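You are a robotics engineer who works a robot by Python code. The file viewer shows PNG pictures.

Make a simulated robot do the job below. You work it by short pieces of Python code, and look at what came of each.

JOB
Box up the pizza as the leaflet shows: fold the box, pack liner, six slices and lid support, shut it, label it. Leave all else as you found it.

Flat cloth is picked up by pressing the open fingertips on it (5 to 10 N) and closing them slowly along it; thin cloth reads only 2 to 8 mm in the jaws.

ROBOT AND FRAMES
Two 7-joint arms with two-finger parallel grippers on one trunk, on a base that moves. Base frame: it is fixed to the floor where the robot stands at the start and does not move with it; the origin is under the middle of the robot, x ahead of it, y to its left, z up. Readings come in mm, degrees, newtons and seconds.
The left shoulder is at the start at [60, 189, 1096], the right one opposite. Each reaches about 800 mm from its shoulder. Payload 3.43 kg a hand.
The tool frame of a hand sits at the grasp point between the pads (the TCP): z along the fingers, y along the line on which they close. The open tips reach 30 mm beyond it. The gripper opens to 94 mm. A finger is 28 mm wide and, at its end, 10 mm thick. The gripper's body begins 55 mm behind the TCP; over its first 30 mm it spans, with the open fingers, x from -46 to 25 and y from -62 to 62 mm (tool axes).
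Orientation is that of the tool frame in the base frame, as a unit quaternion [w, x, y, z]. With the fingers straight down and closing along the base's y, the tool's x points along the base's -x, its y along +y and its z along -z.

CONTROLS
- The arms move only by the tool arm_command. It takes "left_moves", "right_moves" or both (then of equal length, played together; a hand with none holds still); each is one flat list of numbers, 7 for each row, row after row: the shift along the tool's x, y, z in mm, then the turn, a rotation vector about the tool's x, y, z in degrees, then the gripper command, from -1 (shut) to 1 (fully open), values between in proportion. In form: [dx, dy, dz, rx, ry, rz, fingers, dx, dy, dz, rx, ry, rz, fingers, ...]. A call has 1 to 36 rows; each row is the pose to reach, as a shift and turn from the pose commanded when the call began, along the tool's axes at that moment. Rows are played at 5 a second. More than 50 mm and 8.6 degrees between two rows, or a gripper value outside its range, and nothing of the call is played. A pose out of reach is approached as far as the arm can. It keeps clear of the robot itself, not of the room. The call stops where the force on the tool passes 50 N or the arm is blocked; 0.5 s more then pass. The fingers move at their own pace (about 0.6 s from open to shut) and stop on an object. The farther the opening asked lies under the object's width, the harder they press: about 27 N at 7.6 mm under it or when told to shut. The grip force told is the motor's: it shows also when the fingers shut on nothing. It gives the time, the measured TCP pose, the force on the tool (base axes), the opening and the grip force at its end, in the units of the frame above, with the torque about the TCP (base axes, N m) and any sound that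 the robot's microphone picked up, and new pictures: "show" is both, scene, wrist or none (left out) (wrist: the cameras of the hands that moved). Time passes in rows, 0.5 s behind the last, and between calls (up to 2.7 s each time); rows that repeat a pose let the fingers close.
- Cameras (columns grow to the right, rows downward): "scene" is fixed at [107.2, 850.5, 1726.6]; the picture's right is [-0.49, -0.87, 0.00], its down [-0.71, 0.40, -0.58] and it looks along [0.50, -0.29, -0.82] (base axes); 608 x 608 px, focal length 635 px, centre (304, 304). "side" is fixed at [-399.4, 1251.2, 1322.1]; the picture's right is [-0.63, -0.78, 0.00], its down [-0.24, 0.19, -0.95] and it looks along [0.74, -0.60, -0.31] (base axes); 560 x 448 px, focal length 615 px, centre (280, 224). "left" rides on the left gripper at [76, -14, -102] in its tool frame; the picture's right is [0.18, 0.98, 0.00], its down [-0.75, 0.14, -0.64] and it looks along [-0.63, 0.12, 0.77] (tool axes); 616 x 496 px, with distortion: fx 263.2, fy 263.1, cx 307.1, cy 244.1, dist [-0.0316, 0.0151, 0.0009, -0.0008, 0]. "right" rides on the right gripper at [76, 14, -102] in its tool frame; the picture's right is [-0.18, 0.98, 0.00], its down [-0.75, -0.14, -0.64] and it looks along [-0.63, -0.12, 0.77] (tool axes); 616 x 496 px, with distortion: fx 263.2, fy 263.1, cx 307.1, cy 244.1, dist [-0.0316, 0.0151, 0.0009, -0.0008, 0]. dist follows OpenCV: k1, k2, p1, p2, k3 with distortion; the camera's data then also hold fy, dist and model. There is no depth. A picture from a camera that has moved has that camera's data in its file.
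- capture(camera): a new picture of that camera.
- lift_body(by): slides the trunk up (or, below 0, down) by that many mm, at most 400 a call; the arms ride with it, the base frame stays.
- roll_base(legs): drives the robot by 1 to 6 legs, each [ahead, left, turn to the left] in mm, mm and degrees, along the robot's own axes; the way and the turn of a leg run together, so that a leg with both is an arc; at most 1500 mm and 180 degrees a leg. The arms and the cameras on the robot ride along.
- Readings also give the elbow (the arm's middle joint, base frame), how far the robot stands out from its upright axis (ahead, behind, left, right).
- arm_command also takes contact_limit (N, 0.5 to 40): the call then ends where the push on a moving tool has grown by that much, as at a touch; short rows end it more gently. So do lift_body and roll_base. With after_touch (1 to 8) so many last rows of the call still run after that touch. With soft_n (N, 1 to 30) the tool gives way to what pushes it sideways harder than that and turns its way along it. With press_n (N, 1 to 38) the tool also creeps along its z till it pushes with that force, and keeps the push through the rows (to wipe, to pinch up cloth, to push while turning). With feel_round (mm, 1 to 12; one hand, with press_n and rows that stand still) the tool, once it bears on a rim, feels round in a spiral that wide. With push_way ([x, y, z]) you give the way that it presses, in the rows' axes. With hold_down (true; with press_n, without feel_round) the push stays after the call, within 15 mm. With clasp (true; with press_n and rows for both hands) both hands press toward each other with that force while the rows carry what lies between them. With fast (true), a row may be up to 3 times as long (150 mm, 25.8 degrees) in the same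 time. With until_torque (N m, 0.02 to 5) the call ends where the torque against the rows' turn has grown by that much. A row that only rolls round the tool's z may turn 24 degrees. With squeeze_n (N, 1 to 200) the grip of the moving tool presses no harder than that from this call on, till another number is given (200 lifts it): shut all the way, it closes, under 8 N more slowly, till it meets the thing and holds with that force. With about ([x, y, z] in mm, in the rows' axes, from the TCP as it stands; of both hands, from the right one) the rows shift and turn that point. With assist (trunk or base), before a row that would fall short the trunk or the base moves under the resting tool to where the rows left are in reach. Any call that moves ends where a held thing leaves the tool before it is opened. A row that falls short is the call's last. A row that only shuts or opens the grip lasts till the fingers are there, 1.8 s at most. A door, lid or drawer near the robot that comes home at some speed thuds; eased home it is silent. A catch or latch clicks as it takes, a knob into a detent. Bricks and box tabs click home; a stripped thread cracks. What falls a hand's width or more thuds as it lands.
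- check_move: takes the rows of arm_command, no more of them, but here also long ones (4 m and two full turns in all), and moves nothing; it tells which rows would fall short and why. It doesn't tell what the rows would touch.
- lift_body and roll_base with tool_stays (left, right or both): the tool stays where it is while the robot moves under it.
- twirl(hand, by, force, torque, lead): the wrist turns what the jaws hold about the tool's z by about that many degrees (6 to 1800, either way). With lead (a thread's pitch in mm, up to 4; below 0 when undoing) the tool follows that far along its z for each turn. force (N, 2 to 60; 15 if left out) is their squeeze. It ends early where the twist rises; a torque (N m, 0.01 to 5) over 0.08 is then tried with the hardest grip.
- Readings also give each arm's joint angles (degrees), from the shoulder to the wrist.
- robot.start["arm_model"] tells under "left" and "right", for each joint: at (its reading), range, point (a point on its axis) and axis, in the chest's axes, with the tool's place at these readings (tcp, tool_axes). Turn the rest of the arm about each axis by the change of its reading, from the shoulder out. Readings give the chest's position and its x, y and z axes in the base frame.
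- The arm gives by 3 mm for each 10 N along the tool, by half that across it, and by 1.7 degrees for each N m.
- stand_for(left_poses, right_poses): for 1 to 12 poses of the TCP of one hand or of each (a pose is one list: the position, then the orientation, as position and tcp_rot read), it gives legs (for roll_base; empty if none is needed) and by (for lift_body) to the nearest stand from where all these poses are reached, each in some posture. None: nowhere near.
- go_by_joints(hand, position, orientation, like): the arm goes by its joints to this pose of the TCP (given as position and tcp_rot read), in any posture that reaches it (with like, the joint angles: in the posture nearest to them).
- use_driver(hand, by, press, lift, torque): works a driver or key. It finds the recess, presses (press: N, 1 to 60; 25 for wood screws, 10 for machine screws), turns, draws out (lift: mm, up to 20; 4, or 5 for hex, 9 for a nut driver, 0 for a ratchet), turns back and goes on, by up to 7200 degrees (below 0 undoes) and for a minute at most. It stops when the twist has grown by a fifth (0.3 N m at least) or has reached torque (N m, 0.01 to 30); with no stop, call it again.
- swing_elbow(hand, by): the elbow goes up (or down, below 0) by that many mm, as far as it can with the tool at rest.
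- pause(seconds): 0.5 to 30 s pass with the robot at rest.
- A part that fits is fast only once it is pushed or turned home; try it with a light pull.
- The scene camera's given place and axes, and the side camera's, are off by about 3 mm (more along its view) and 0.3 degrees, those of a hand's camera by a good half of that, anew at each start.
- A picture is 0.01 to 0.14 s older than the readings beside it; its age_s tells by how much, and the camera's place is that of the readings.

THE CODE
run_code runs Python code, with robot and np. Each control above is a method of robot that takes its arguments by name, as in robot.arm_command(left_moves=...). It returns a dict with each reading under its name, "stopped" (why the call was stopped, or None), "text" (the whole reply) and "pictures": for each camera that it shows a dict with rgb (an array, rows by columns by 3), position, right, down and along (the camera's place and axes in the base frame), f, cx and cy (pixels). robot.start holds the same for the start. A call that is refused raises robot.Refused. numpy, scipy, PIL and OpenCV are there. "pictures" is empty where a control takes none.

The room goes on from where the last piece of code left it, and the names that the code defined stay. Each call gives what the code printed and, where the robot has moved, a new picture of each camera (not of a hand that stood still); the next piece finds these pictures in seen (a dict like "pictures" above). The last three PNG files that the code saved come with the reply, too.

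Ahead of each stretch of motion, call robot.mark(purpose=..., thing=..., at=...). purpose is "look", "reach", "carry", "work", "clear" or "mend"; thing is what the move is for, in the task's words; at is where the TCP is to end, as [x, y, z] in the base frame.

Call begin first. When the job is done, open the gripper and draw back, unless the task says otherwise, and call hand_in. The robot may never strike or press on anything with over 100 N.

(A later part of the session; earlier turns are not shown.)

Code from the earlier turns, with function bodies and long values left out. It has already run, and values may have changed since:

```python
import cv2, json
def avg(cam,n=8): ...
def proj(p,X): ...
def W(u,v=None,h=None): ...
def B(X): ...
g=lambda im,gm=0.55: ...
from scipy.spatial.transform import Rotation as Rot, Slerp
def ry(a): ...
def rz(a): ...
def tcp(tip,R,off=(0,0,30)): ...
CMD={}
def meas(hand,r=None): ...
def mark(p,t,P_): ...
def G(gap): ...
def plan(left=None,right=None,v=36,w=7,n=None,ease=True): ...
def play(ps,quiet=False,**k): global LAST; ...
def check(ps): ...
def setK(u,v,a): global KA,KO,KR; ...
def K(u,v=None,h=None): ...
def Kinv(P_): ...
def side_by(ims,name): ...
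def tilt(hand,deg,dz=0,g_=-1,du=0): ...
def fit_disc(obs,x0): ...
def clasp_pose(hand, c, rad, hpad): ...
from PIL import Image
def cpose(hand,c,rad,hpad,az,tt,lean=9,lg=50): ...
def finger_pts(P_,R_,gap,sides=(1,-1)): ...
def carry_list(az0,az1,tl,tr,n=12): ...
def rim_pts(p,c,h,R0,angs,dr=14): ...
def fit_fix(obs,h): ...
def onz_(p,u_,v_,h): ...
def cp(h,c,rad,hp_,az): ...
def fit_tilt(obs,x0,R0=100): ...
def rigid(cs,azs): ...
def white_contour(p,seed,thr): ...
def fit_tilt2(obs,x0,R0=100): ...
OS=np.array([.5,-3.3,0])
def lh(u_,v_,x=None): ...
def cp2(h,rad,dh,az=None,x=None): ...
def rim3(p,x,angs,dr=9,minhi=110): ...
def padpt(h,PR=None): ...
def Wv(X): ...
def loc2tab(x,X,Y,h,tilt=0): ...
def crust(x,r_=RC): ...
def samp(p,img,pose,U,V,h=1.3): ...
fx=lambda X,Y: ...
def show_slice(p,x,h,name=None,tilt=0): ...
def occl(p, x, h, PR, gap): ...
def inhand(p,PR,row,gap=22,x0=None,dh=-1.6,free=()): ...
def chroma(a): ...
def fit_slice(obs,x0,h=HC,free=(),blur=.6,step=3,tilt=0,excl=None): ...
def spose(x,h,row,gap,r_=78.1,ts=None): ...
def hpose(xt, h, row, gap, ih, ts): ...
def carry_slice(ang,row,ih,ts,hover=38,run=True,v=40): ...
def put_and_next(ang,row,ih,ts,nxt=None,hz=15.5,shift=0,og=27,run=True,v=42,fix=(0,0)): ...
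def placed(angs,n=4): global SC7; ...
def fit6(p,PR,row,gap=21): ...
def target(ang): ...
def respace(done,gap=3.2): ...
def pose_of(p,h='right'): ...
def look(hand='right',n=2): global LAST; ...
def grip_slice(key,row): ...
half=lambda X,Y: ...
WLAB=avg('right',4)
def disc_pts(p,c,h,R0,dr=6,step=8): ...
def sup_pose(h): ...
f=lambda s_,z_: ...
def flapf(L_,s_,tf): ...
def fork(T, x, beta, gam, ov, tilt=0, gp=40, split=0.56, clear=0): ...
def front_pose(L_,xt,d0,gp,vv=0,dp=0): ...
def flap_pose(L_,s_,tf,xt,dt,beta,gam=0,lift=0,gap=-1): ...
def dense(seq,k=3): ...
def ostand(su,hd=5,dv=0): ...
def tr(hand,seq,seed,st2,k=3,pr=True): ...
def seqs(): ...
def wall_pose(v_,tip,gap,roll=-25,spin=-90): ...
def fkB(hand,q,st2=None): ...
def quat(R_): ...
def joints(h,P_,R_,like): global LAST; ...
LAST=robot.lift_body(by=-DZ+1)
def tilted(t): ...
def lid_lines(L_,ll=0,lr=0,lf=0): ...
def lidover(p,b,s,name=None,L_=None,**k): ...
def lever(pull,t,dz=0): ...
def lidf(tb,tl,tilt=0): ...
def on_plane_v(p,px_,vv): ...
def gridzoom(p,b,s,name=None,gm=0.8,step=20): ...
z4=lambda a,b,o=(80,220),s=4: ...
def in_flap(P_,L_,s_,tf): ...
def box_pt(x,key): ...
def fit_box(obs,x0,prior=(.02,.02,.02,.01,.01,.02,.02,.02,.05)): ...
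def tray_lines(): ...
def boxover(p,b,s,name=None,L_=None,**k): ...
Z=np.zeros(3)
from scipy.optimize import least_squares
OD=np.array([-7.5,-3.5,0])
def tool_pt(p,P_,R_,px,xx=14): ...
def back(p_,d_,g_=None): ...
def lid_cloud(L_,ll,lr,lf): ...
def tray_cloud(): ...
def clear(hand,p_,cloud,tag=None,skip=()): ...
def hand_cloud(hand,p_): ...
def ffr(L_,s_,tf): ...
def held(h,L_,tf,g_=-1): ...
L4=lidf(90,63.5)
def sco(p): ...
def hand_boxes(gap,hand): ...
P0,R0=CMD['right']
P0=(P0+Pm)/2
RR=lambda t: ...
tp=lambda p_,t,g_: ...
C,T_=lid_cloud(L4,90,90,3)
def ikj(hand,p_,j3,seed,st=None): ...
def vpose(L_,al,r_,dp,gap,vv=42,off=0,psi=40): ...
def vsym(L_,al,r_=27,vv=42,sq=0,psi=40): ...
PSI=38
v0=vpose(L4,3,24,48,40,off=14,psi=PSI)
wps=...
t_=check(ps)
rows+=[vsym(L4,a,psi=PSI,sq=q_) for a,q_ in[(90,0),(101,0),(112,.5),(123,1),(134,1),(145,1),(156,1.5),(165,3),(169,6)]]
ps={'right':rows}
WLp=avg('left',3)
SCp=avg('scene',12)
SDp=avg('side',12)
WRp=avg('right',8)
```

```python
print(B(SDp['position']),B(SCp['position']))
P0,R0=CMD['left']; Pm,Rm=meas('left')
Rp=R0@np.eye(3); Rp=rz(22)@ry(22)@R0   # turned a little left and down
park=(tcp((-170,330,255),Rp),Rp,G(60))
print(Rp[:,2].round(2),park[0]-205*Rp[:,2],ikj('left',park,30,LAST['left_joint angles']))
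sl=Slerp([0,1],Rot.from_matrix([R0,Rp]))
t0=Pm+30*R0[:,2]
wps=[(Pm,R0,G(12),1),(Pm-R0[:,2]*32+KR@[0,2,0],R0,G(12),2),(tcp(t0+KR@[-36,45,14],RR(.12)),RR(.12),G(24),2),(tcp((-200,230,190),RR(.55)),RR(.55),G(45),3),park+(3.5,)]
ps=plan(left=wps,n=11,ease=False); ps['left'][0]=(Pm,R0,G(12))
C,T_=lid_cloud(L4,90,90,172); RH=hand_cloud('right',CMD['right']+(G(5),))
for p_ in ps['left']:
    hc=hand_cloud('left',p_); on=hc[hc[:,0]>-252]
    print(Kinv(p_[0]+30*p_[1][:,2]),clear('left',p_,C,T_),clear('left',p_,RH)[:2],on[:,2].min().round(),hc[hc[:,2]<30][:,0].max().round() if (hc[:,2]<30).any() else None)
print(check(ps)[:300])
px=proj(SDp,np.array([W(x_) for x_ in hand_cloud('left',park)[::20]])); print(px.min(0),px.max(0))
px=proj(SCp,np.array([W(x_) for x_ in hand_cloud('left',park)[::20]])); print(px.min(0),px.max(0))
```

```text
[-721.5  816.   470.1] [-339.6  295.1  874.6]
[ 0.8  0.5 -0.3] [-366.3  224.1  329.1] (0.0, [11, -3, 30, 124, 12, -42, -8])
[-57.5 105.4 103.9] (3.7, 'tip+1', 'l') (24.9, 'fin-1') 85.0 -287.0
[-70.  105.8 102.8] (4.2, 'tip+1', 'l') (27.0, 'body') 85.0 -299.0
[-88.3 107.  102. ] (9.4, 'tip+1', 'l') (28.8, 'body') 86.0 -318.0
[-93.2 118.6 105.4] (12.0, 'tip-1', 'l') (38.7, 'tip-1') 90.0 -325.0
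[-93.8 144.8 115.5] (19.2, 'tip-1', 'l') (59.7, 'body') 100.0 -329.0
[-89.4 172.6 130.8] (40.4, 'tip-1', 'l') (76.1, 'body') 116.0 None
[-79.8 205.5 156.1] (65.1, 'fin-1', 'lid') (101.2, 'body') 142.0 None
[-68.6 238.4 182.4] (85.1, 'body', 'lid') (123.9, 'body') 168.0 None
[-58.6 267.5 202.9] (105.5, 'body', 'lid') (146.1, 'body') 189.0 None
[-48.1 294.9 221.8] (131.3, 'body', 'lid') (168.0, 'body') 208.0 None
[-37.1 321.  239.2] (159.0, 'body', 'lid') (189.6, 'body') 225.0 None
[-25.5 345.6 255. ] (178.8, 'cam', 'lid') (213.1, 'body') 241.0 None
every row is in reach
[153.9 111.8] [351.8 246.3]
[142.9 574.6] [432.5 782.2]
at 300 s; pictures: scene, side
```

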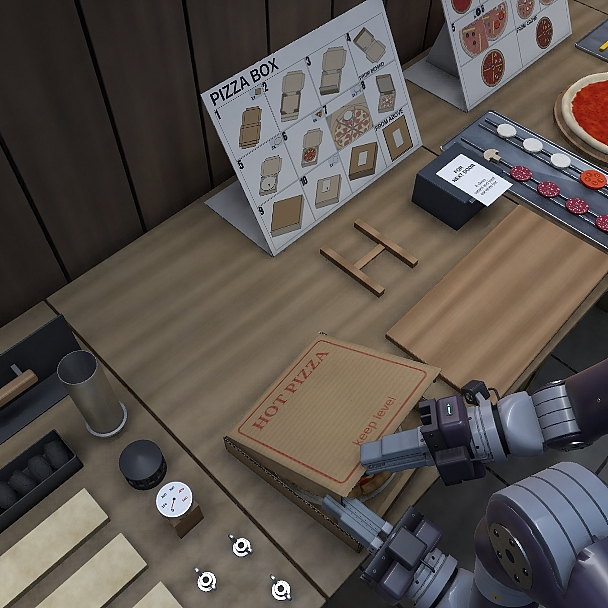

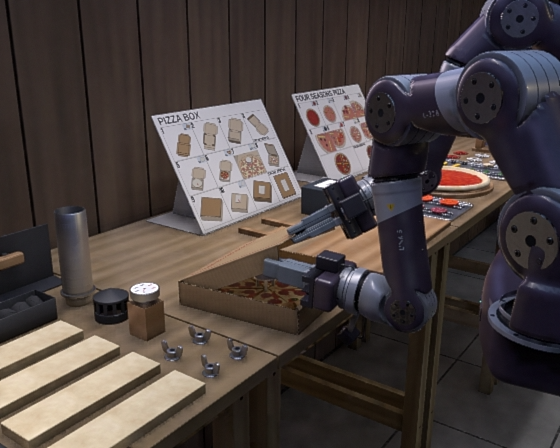

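```python
wps=[(Pm,R0,G(12),1),(Pm-R0[:,2]*34+KR@[0,2,0],R0,G(12),2),(tcp(t0+KR@[-38,45,16],RR(.12)),RR(.12),G(24),2),(tcp((-200,230,190),RR(.55)),RR(.55),G(55),3),(park[0],park[1],1,3.5)]
ps=plan(left=wps,n=11,ease=False); ps['left'][0]=(Pm,R0,G(12))
t_=check(ps); assert t_.startswith('every'),t_
mark('clear','left side flap of the lid',park[0])
r=play(ps)
SCp=avg('scene',8); SDp=avg('side',8); WRp=avg('right',4)
side_by([gridzoom(SCp,(205,320,475,570),3.5,None,0.65,20),gridzoom(SDp,(165,190,385,345),4,None,0.6,20)],'b.png')
gridzoom(WRp,(180,0,616,260),3,'a.png',0.6,20)
```

```text
t 302.7 stopped: None ["left joints allow a turn about the tool's z of: [160.0, -180.0]", 'stops so far: 1, the hardest at 52 N']
  left tcp [-196.5  317.9  265.3] tip [-171.3  331.3  255.9] z [0.84, 0.44, -0.31] F [ 0.   0.4 -0.5] T [-0.03, -0.0, -0.02] gap 93.9 grip 0.0 | cmd-meas [ 1.5 -1.5 -0.8] 0.4
  right tcp [-202.9   15.7  146.9] tip [-184.7   35.9  134.4] z [0.61, 0.67, -0.42] F [-0.4  0.5  1.1] T [-0.03, -0.12, 0.04] gap 4.9 grip 11.3 | cmd-meas [ 1.3 -1.3  0.6] 0.2
at 303 s; pictures: scene, right, left, side, b.png, a.png
```

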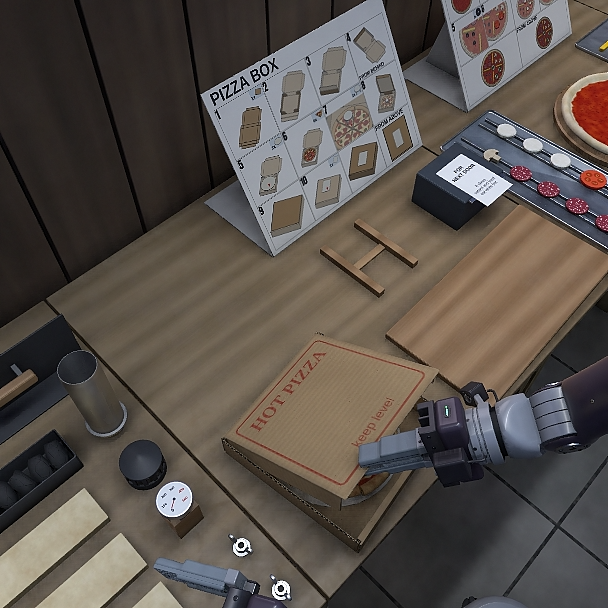

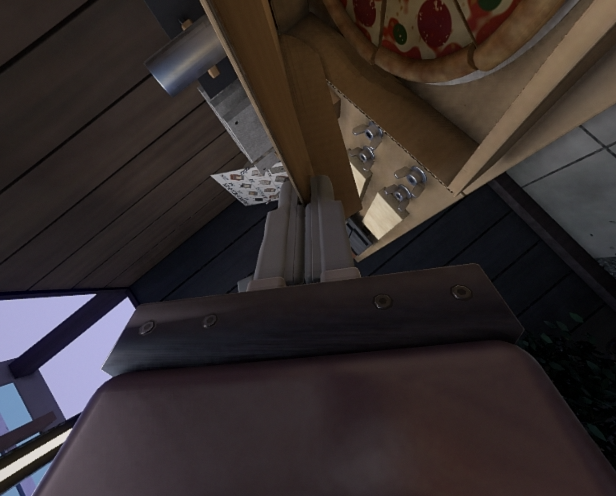

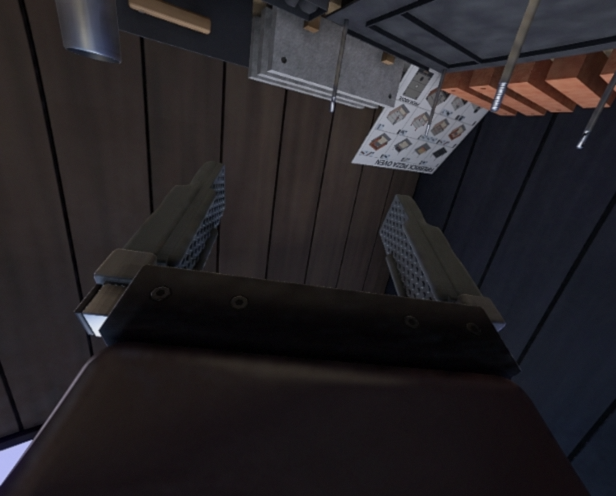

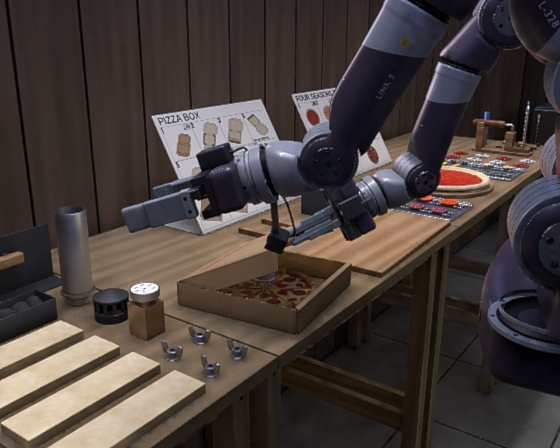

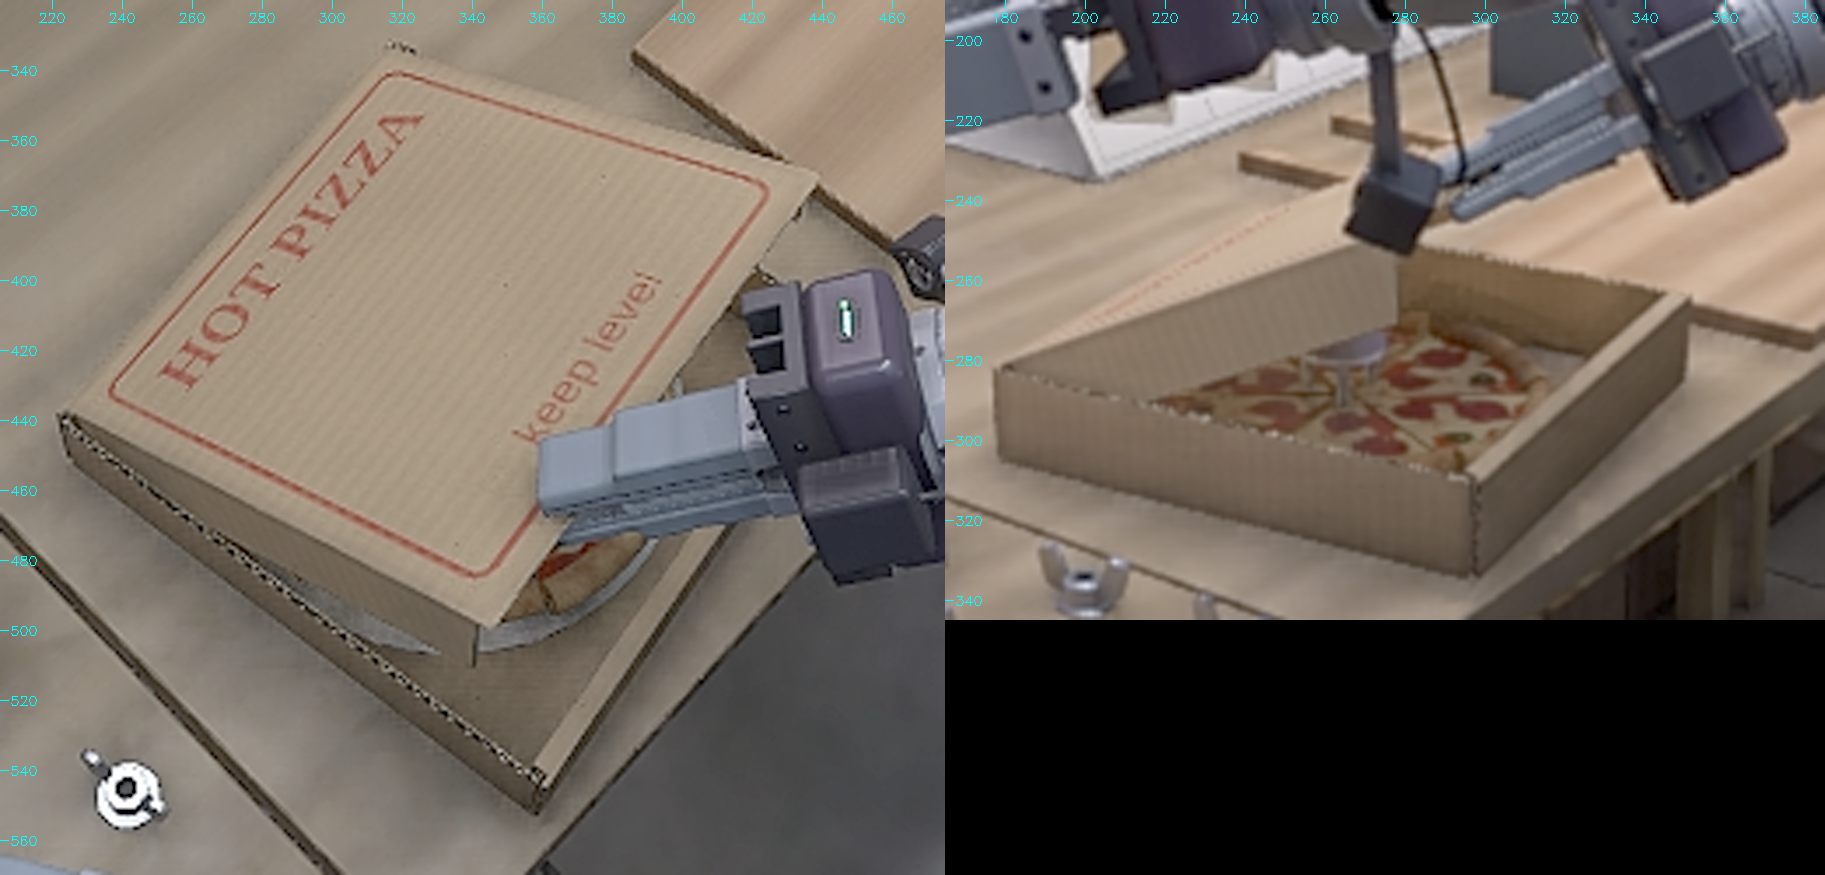

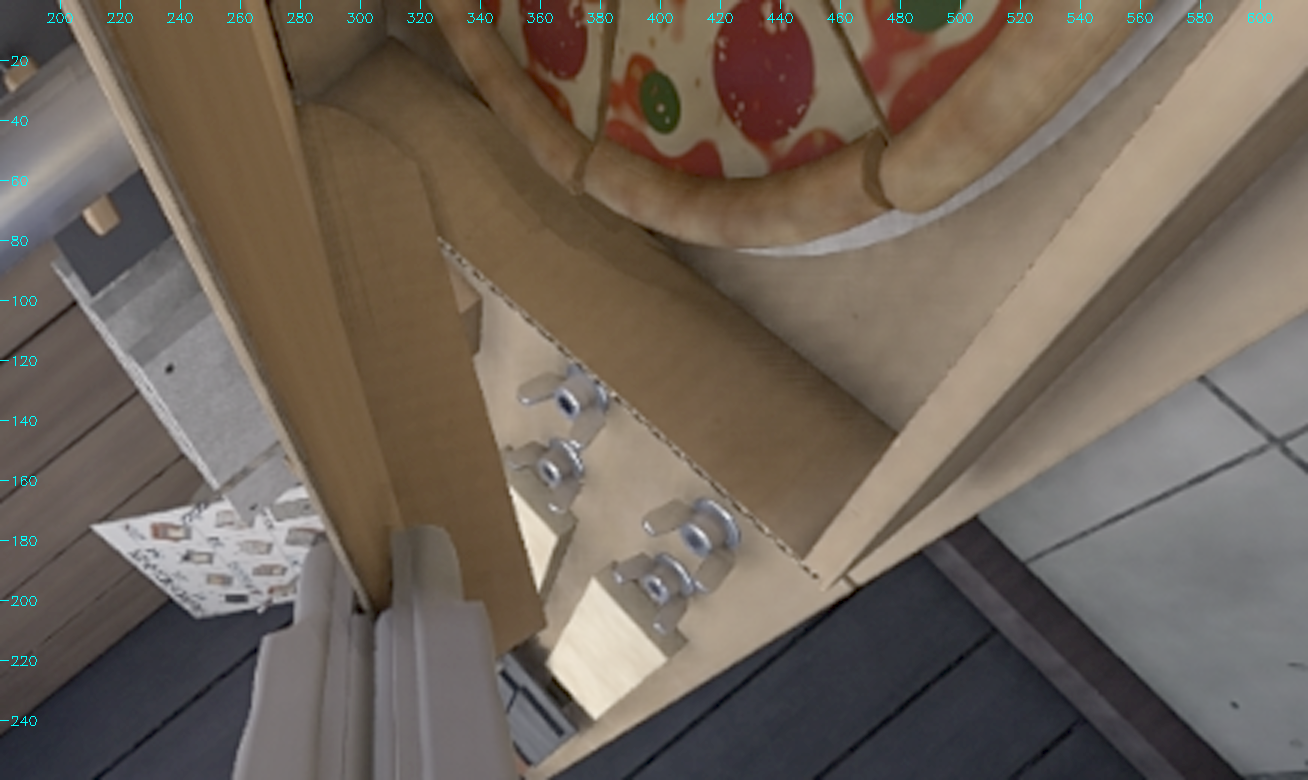

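```python
oS=[(('T',-118.5,112.5,0),(358.7,552.9)),(('T',-118.5,112.5,43),(361,543.7)),(('T',113.5,112.5,0),(225.6,452)),(('L',222.5,107.5,-1.5),(346.4,499.1)),(('L',222.5,-107.5,-1.5),(438.7,370)),(('l',202,35,0),(340.4,510)),(('T',113.5,-112.5,43.5),(317,332))]
oD=[(('T',-118.5,112.5,0),(298.3,334.3)),(('T',-118.5,-112.5,0),(350.5,282.5)),(('T',113.5,112.5,0),(178.8,305)),(('l',202,35,0),(278,270.5))]
oR=[(('l',202,35,0),(361.7,208.3)),(('T',-118.5,112.5,43),(455,196.7)),(('l',42,35,0),(319.3,55)),(('T',112,109.5,2),(309.3,12.7))]
x=fit_box([(SCp,OS,1,oS),(SDp,OD,.7,oD),(WRp,Z,.7,oR)],[-110,-8,8,89,65,90,90,172])
setK(*x[:3]); L5=lidf(x[3],x[4])
def in_lid(P_,L_): return L_[1].T@(P_-L_[0])-[222.5,0,0]
Pm,Rm=meas('right'); print('corner upper/lower',[in_lid(Pm+Rm@[13.3,s_*2.45,29.3],L5) for s_ in(-1,1)]); print((L5[1].T@Rm).round(2))
side_by([boxover(sco(SCp),(205,320,475,570),3.3,None,L5,ll=x[5],lr=90,lf=172),boxover(WRp,(180,0,516,260),3,None,L5,ll=x[5],lr=90,lf=172)],'b.png')
```

```text
box [-104.3   -7.8    8.4   90.2   64.3   87.5   90.   172. ] res [1.  1.1 1.7 0.6 0.7 1.8 0.6 1.3 1.6 0.9 0.6 0.6 1.4 3.2 1.1]
corner upper/lower [array([-21.6,  43.7,  -0.2]), array([-21.1,  43.8,   4.7])]
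[[-0.6  0.1 -0.8]
 [-0.8  0.   0.6]
 [ 0.1  1.   0.1]]
at 303 s; pictures: b.png
```

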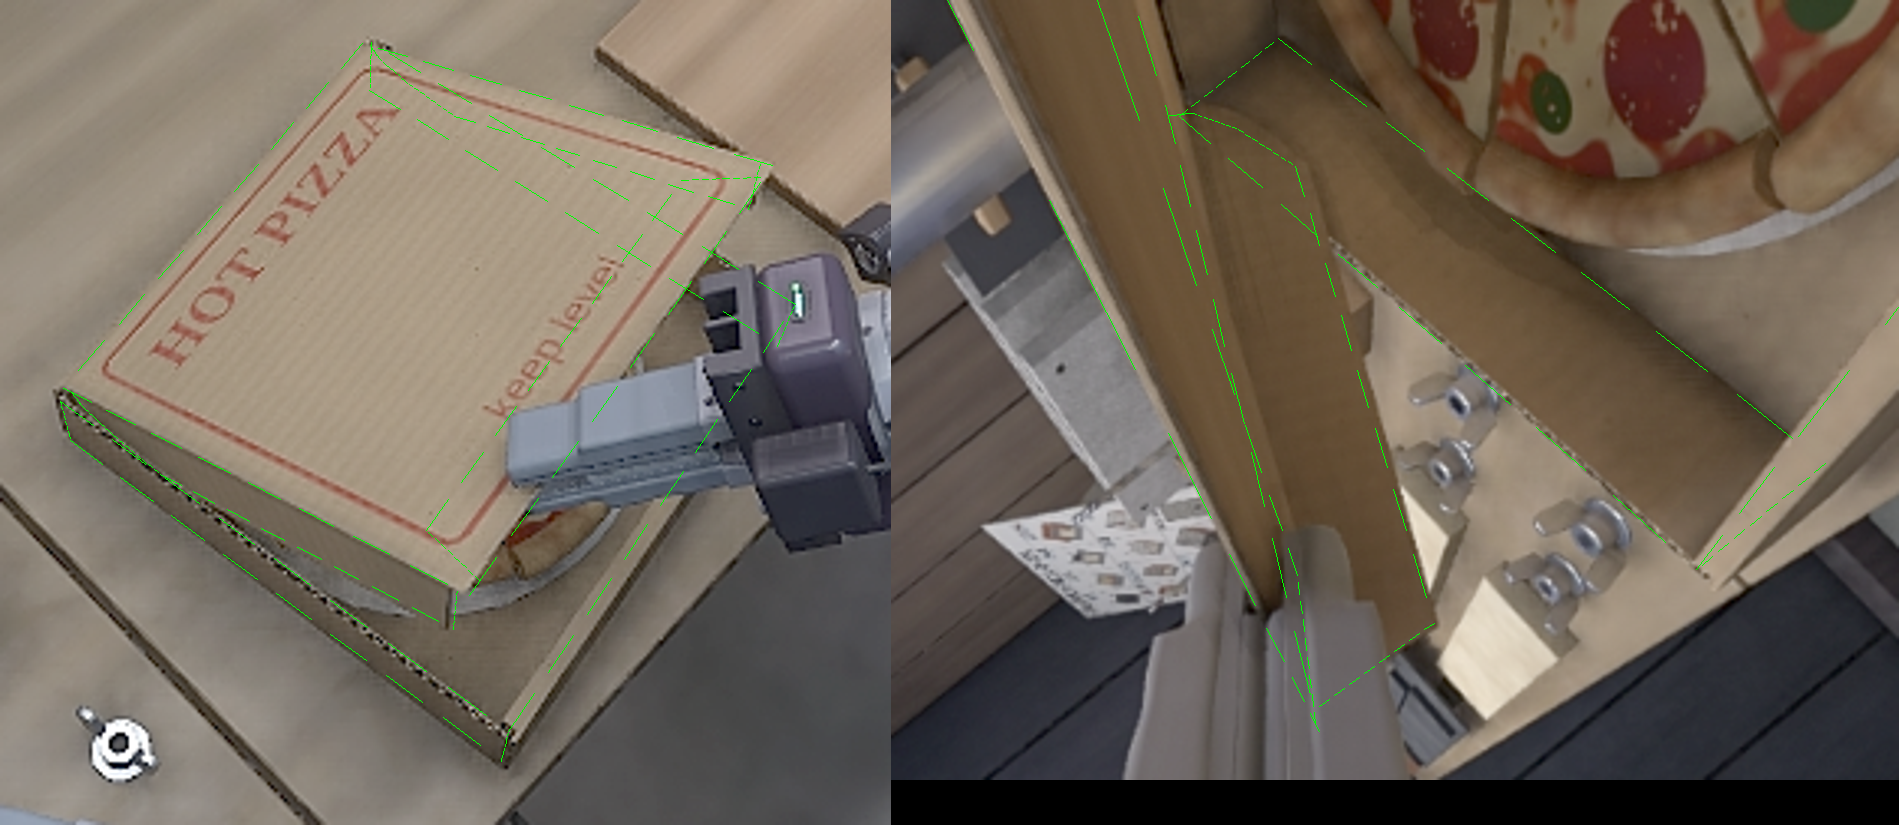

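```python
def upose(L_,a,dp,gap,vv=43.7,psi=37,push=0):
    o,Rl=L_; l_,y_,n_=Rl.T; d_,p_=np.radians([dp,psi])
    U=o+l_*(222.5-a)+y_*vv+n_*(-1.5+push)
    z0=-l_*np.cos(d_)+n_*np.sin(d_); c=l_*np.sin(d_)+n_*np.cos(d_)
    z=z0*np.cos(p_)+y_*np.sin(p_); x=-y_*np.cos(p_)+z0*np.sin(p_); R_=np.c_[x,np.cross(z,x),z]
    return (U+c*gap/2-29.3*z-13.3*x*min(1,psi/10),R_,G(gap))
lf_=lambda ph:lidf(90,90-ph)
p_=upose(L5,21.6,5.5,4.9,push=1.3); print(p_[0]-Pm,np.degrees(Rot.from_matrix(p_[1]@Rm.T).magnitude()))
KK=[(25,9,7),(23.5,16,11),(21.5,23,15),(19.5,30,19),(17.3,37,22),(15.2,43,24.5),(13.2,48,25.5),(12,51,25.5)]
rows=[upose(lf_(ph),21.6,dp,g_,push=1) for ph,dp,g_ in KK]
nxt=[upose(lf_(ph),21.6,dp,g_,push=1) for ph,dp,g_ in[(9,54,25.5),(6.5,57,25.5),(5,65,28),(3,75,30),(1,83,30),(0,86,30)]]
ps={'right':rows}; print(check({'right':rows+nxt})[:200]); TC=tray_cloud()
for p_ in rows[-2:]+nxt:
    print(clear('right',p_,TC),hand_cloud('right',p_)[:,2].min().round())
mark('work','lid, front flap to the tray',rows[-1][0])
r=play(ps,contact_limit=22)
SCp=avg('scene',8); SDp=avg('side',8); WRp=avg('right',4); L6=lf_(12)
side_by([boxover(sco(SCp),(205,320,475,570),3.3,None,L6,ll=88,lr=88,lf=102),gridzoom(SDp,(240,220,370,345),7,None,0.6,20)],'b.png')
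boxover(WRp,(180,0,616,260),3,'a.png',L6,ll=88,lr=88,lf=102)
```

```text
[ 0.2 -0.9 -0.4] 2.404659808419795
every row is in reach
(30.6, 'tip+1', None) 74.0
(27.6, 'tip+1', None) 71.0
(17.6, 'tip+1', None) 61.0
(9.2, 'tip+1', None) 52.0
(6.4, 'tip+1', None) 50.0
(5.0, 'tip+1', None) 47.0
(1.8, 'tip+1', None) 45.0
(-0.2, 'tip+1', None) 42.0
t 305.1 stopped: None ["right joints allow a turn about the tool's z of: [190.0, -190.0]", 'stops so far: 1, the hardest at 52 N']
  left tcp [-196.1  317.9  265.3] tip [-171.   331.4  256. ] z [0.84, 0.45, -0.31] F [-0.2 -0.5  0.3] T [-0.01, -0.06, -0.03] gap 93.9 grip 0.1 | cmd-meas [ 1.  -1.4 -0.8] 0.3
  right tcp [-215.7   13.   110.3] tip [-207.6   32.3   88.8] z [0.27, 0.64, -0.72] F [-0.3 -0.2  0.2] T [0.03, 0.02, -0.01] gap 25.9 grip 0.2 | cmd-meas [ 0.7 -0.  -0. ] 0.3
at 305 s; pictures: scene, right, side, b.png, a.png
```

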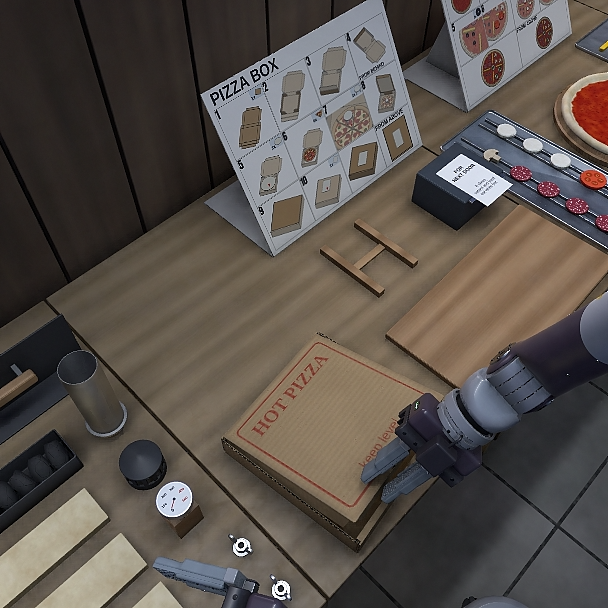

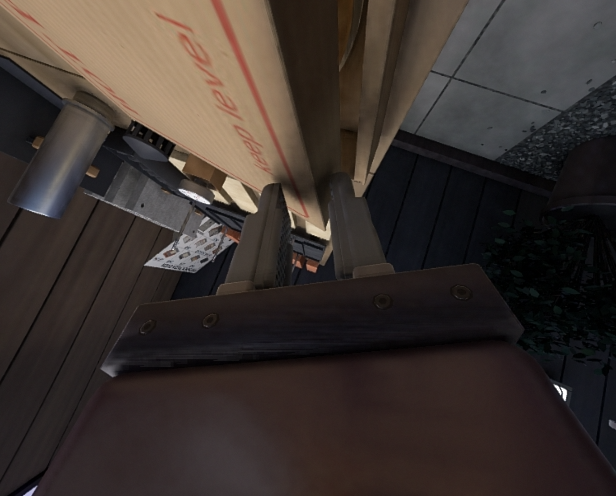

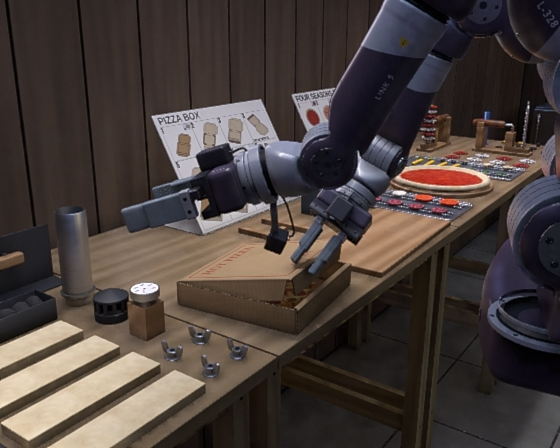

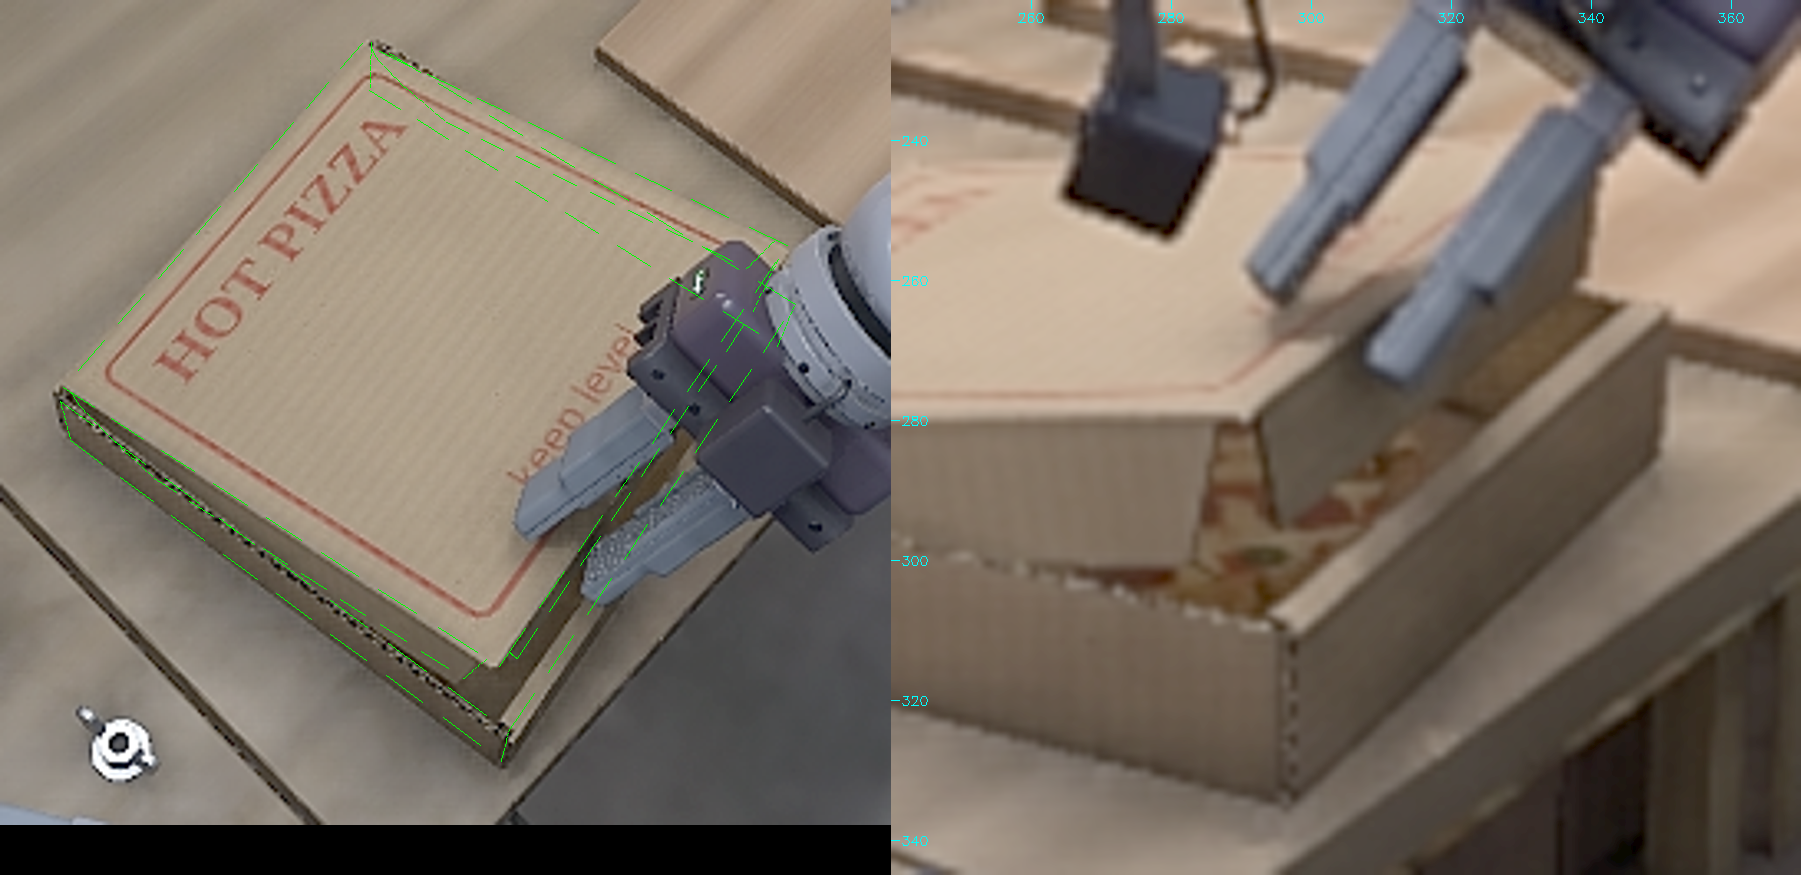

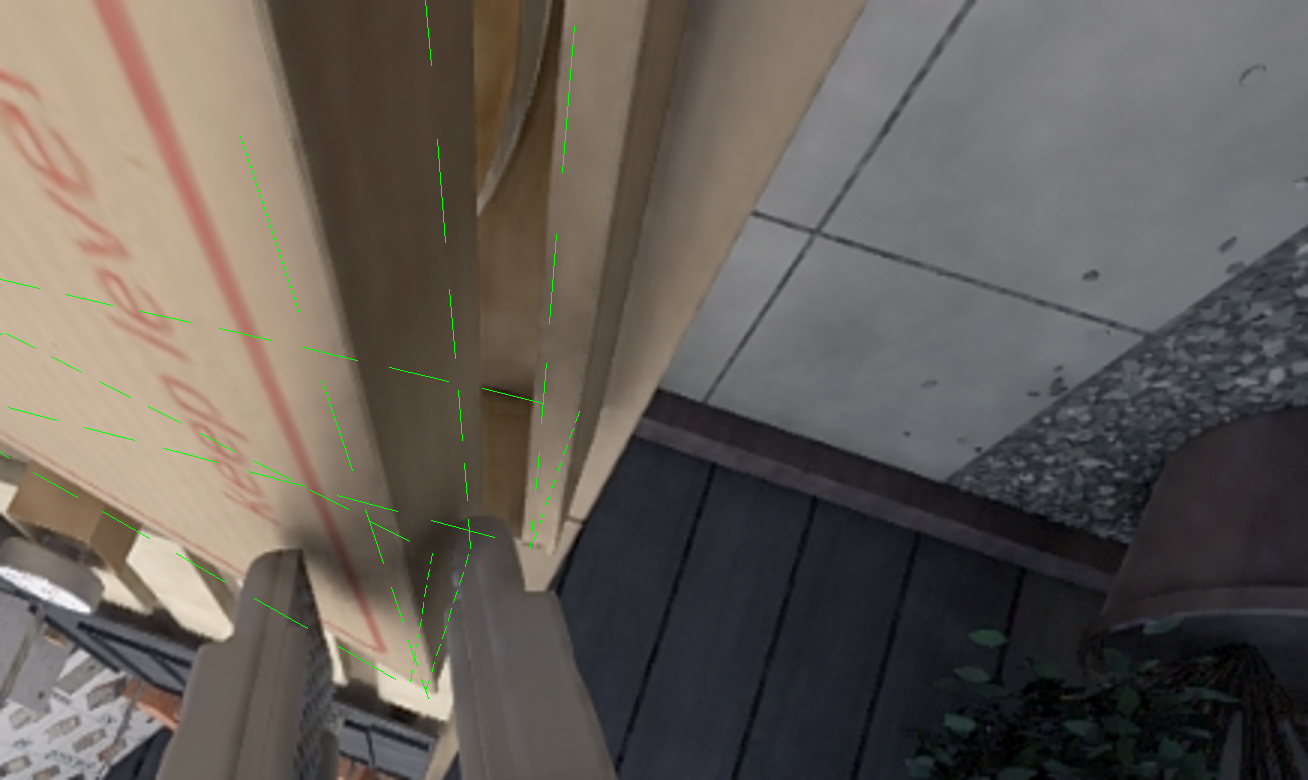

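```python
def on_h(p,px,h_):
    return least_squares(lambda uv: proj(p,W(K(uv[0],uv[1],h_))[None])[0]-np.array(px),[-110,0]).x.round(1)
c3=lambda a,b:(180+a/3,b/3)
for h_ in(55,58): print('flap tip edge',h_,on_h(WRp,c3(473,20),h_),on_h(WRp,c3(481,450),h_))
print('wall inner',on_h(WRp,c3(566,20),43.5),on_h(WRp,c3(530,450),43.5),'outer',on_h(WRp,c3(645,20),43.5),on_h(WRp,c3(568,450),43.5))
for h_ in(90,93): print('lid edge',h_,on_h(WRp,c3(266,20),h_),on_h(WRp,c3(385,470),h_))
oD=[(('T',-118.5,112.5,0),(296.5,334.6)),(('T',-118.5,-112.5,0),(350,284.5)),(('l',202,35,0),(283.5,301)),(('L',222.5,107.5,-1.5),(290.5,279.7)),(('F',35,87,0),(296,295.4))]
oS=[(('T',-118.5,112.5,0),(205+504/3.3,320+768/3.3)),(('L',222.5,107.5,-1.5),(205+497/3.3,320+667/3.3)),(('T',113.5,112.5,0),(205+68/3.3,320+436/3.3)),(('T',113.5,-112.5,43.5),(205+371/3.3,320+41/3.3))]
x=fit_box([(SCp,OS,1,oS),(SDp,OD,1,oD)],[-104.3,-7.8,8.4,90,78,88,88,100])
```

```text
flap tip edge 55 [-106.2  -26.1] [-105.1   50.9]
flap tip edge 58 [-107.3  -28.3] [-106.3   45.8]
wall inner [-112.7  -18.8] [-111.8   65.6] outer [-121.2  -19.7] [-119.8   62.2]
lid edge 90 [-105.4  -50.6] [-105.6    1.7]
lid edge 93 [-107.4  -52.9] [-107.5   -4. ]
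box [-103.6   -8.1    8.    92.6   76.2   94.1   88.    99.5] res [1.  1.1 0.4 0.7 0.9 1.8 0.7 1.  0.6]
at 305 s; pictures: none, as the robot has not moved
```

```python
KK=[(10.3,52,25.5),(8.2,55,25.5),(6.5,61,26),(5,68.5,27),(3.6,76,27),(2.3,83,27),(1.1,90,27),(0.2,95,27),(-0.3,96,27)]
rows=[upose(lf_(ph),21.6,dp,g_,push=1,psi=ps_) for (ph,dp,g_),ps_ in zip(KK,np.linspace(37,32,len(KK)))]
ps={'right':rows}; t_=check(ps); print(t_[:200]); assert t_.startswith('every')
print([clear('right',p_,TC)[0] for p_ in rows],[hand_cloud('right',p_)[:,2].min().round() for p_ in rows])
mark('work','lid, shut with the flaps inside',rows[-1][0])
r=play(ps,contact_limit=20)
SCp=avg('scene',8); SDp=avg('side',8); WRp=avg('right',4); L7=lf_(0)
side_by([boxover(sco(SCp),(205,320,475,570),3.3,None,L7,ll=88,lr=88,lf=100),gridzoom(SDp,(170,230,370,345),5,None,0.6,20)],'b.png')
gridzoom(WRp,(100,0,516,260),3,'a.png',0.7,20)
Pm,Rm=meas('right'); print([Kinv(Pm+Rm@[13.3,y_,29.3]) for y_ in(-24,-13.5,13.5,24)])
```

```text
every row is in reach
[21.7, 14.9, 10.8, 8.8, 8.0, 7.1, 6.3, 5.6, 4.1] [np.float64(65.0), np.float64(58.0), np.float64(54.0), np.float64(52.0), np.float64(51.0), np.float64(50.0), np.float64(49.0), np.float64(45.0), np.float64(43.0)]
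t 307.3 stopped: None ["right joints allow a turn about the tool's z of: [110.0, -240.0]", 'stops so far: 1, the hardest at 52 N']
  left tcp [-195.9  317.6  265.4] tip [-170.7  331.   256. ] z [0.84, 0.45, -0.31] F [-0.6  0.4  0.5] T [0.01, -0.0, 0.03] gap 93.9 grip 0.1 | cmd-meas [ 0.8 -1.2 -0.9] 0.4
  right tcp [-205.2   16.8   79.1] tip [-210.    32.    53.7] z [-0.16, 0.51, -0.85] F [-0.2 -1.8  2.6] T [-0.0, -0.05, 0.0] gap 26.8 grip 0.1 | cmd-meas [ 0.5  0.4 -0.8] 0.3
[array([-75.5,  43.2,  45. ]), array([-85.9,  43.2,  46. ]), array([-112.8,   43.2,   48.7]), array([-123.3,   43.1,   49.7])]
at 307 s; pictures: scene, right, side, b.png, a.png
```

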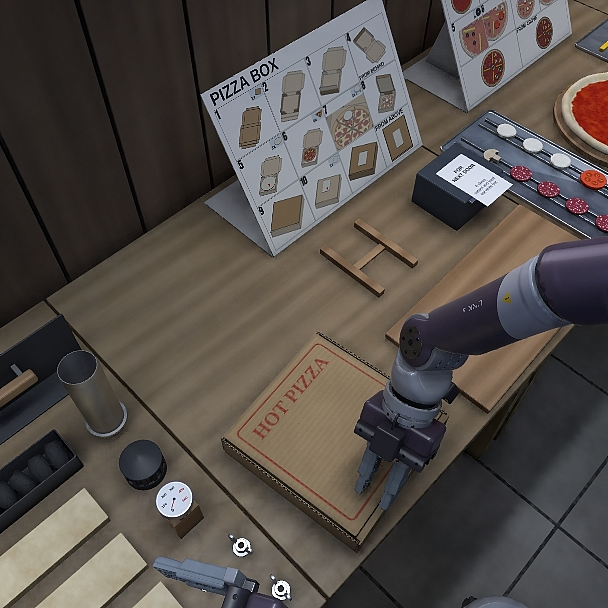

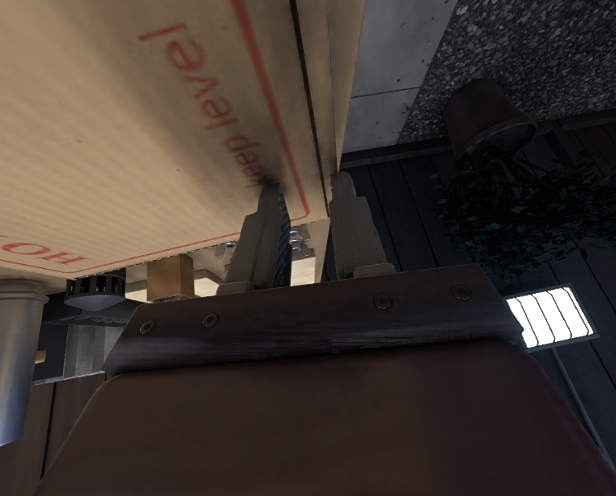

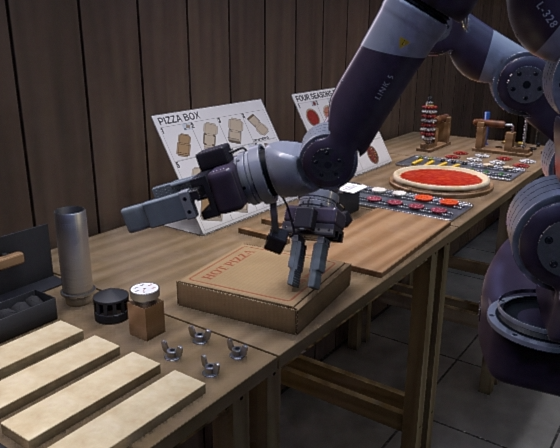

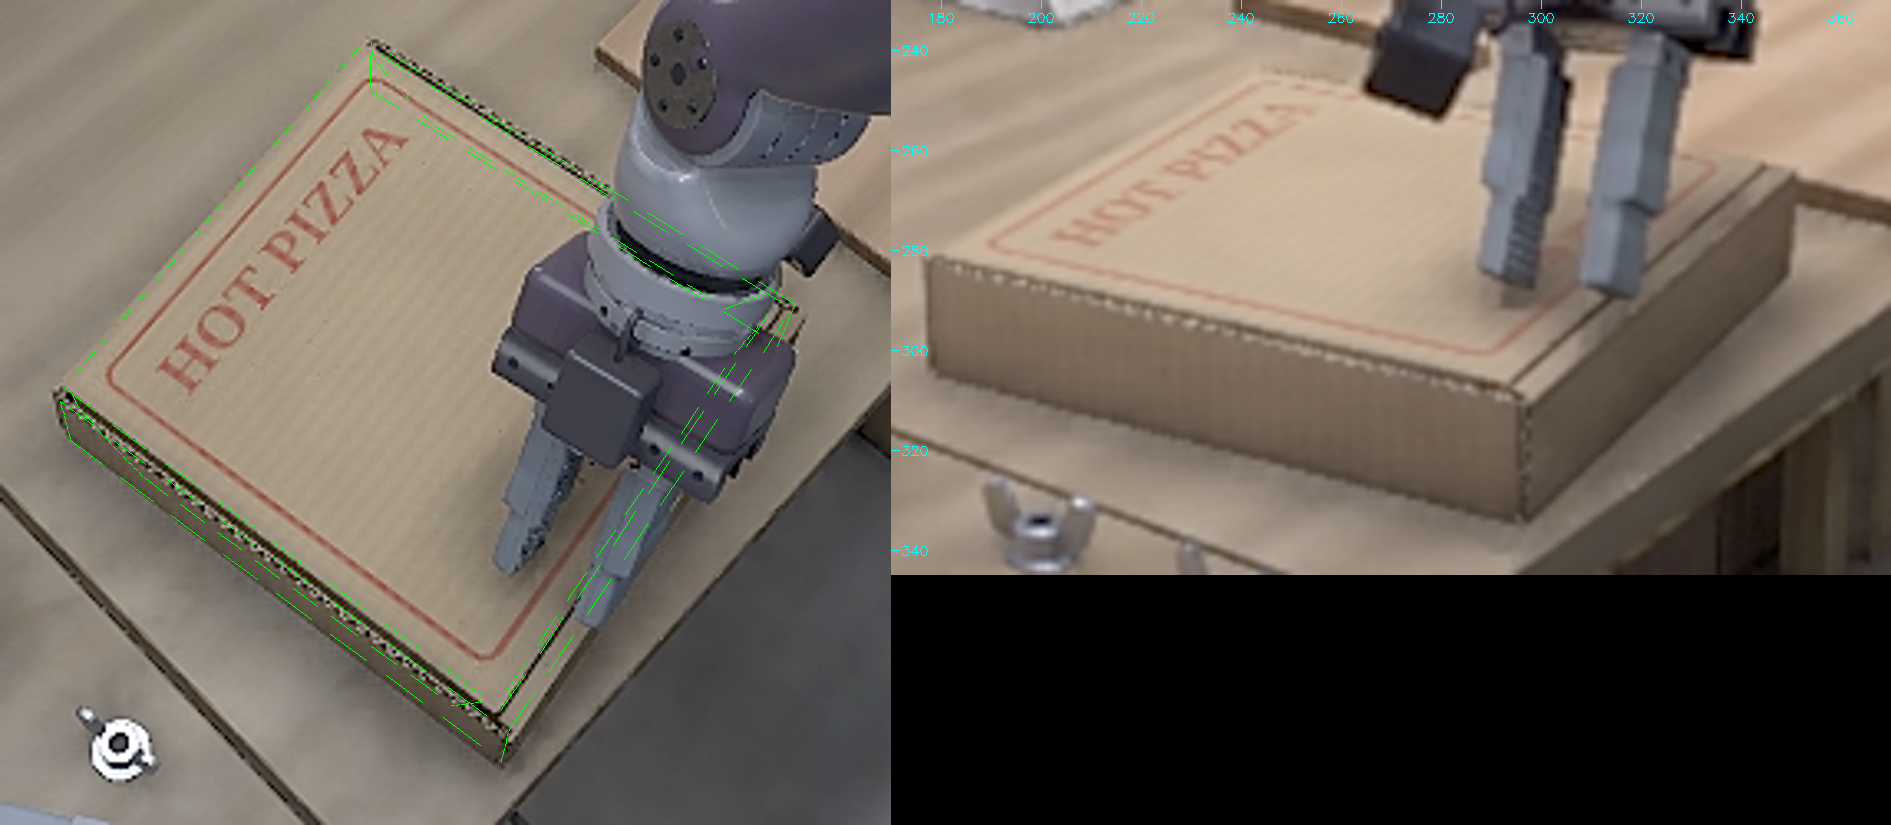

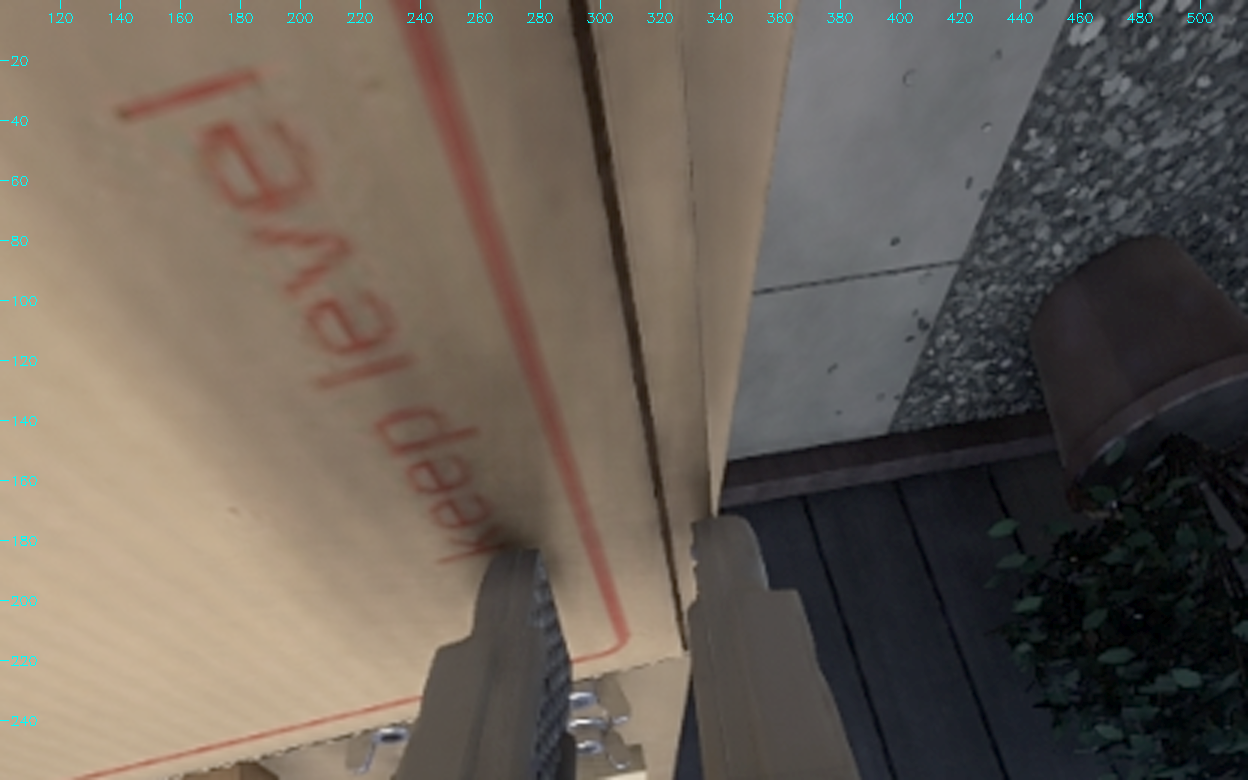

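```python
SCp=avg('scene',16)
side_by([gridzoom(SCp,(400,140,530,240),7,None,0.9,20),gridzoom(SCp,(295,110,425,230),6,None,0.9,20)],'a.png')
Image.fromarray(cv2.resize(g(WLAB['rgb'],.8),None,fx=2,fy=2,interpolation=cv2.INTER_CUBIC)).save('b.png')
print(B(WLAB['position']))
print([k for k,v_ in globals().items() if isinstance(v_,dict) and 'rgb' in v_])
```

```text
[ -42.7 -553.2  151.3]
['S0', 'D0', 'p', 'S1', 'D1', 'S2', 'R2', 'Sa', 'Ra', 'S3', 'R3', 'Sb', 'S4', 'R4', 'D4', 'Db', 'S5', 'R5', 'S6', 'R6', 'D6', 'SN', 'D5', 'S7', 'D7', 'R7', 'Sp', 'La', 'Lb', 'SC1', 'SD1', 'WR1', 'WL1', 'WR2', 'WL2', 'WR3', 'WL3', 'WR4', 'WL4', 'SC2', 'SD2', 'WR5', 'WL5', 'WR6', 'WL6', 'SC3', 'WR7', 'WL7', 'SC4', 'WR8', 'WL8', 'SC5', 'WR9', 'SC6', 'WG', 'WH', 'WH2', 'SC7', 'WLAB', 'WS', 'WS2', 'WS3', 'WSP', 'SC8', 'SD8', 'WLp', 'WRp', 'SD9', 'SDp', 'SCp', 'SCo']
at 307 s; pictures: a.png, b.png
```

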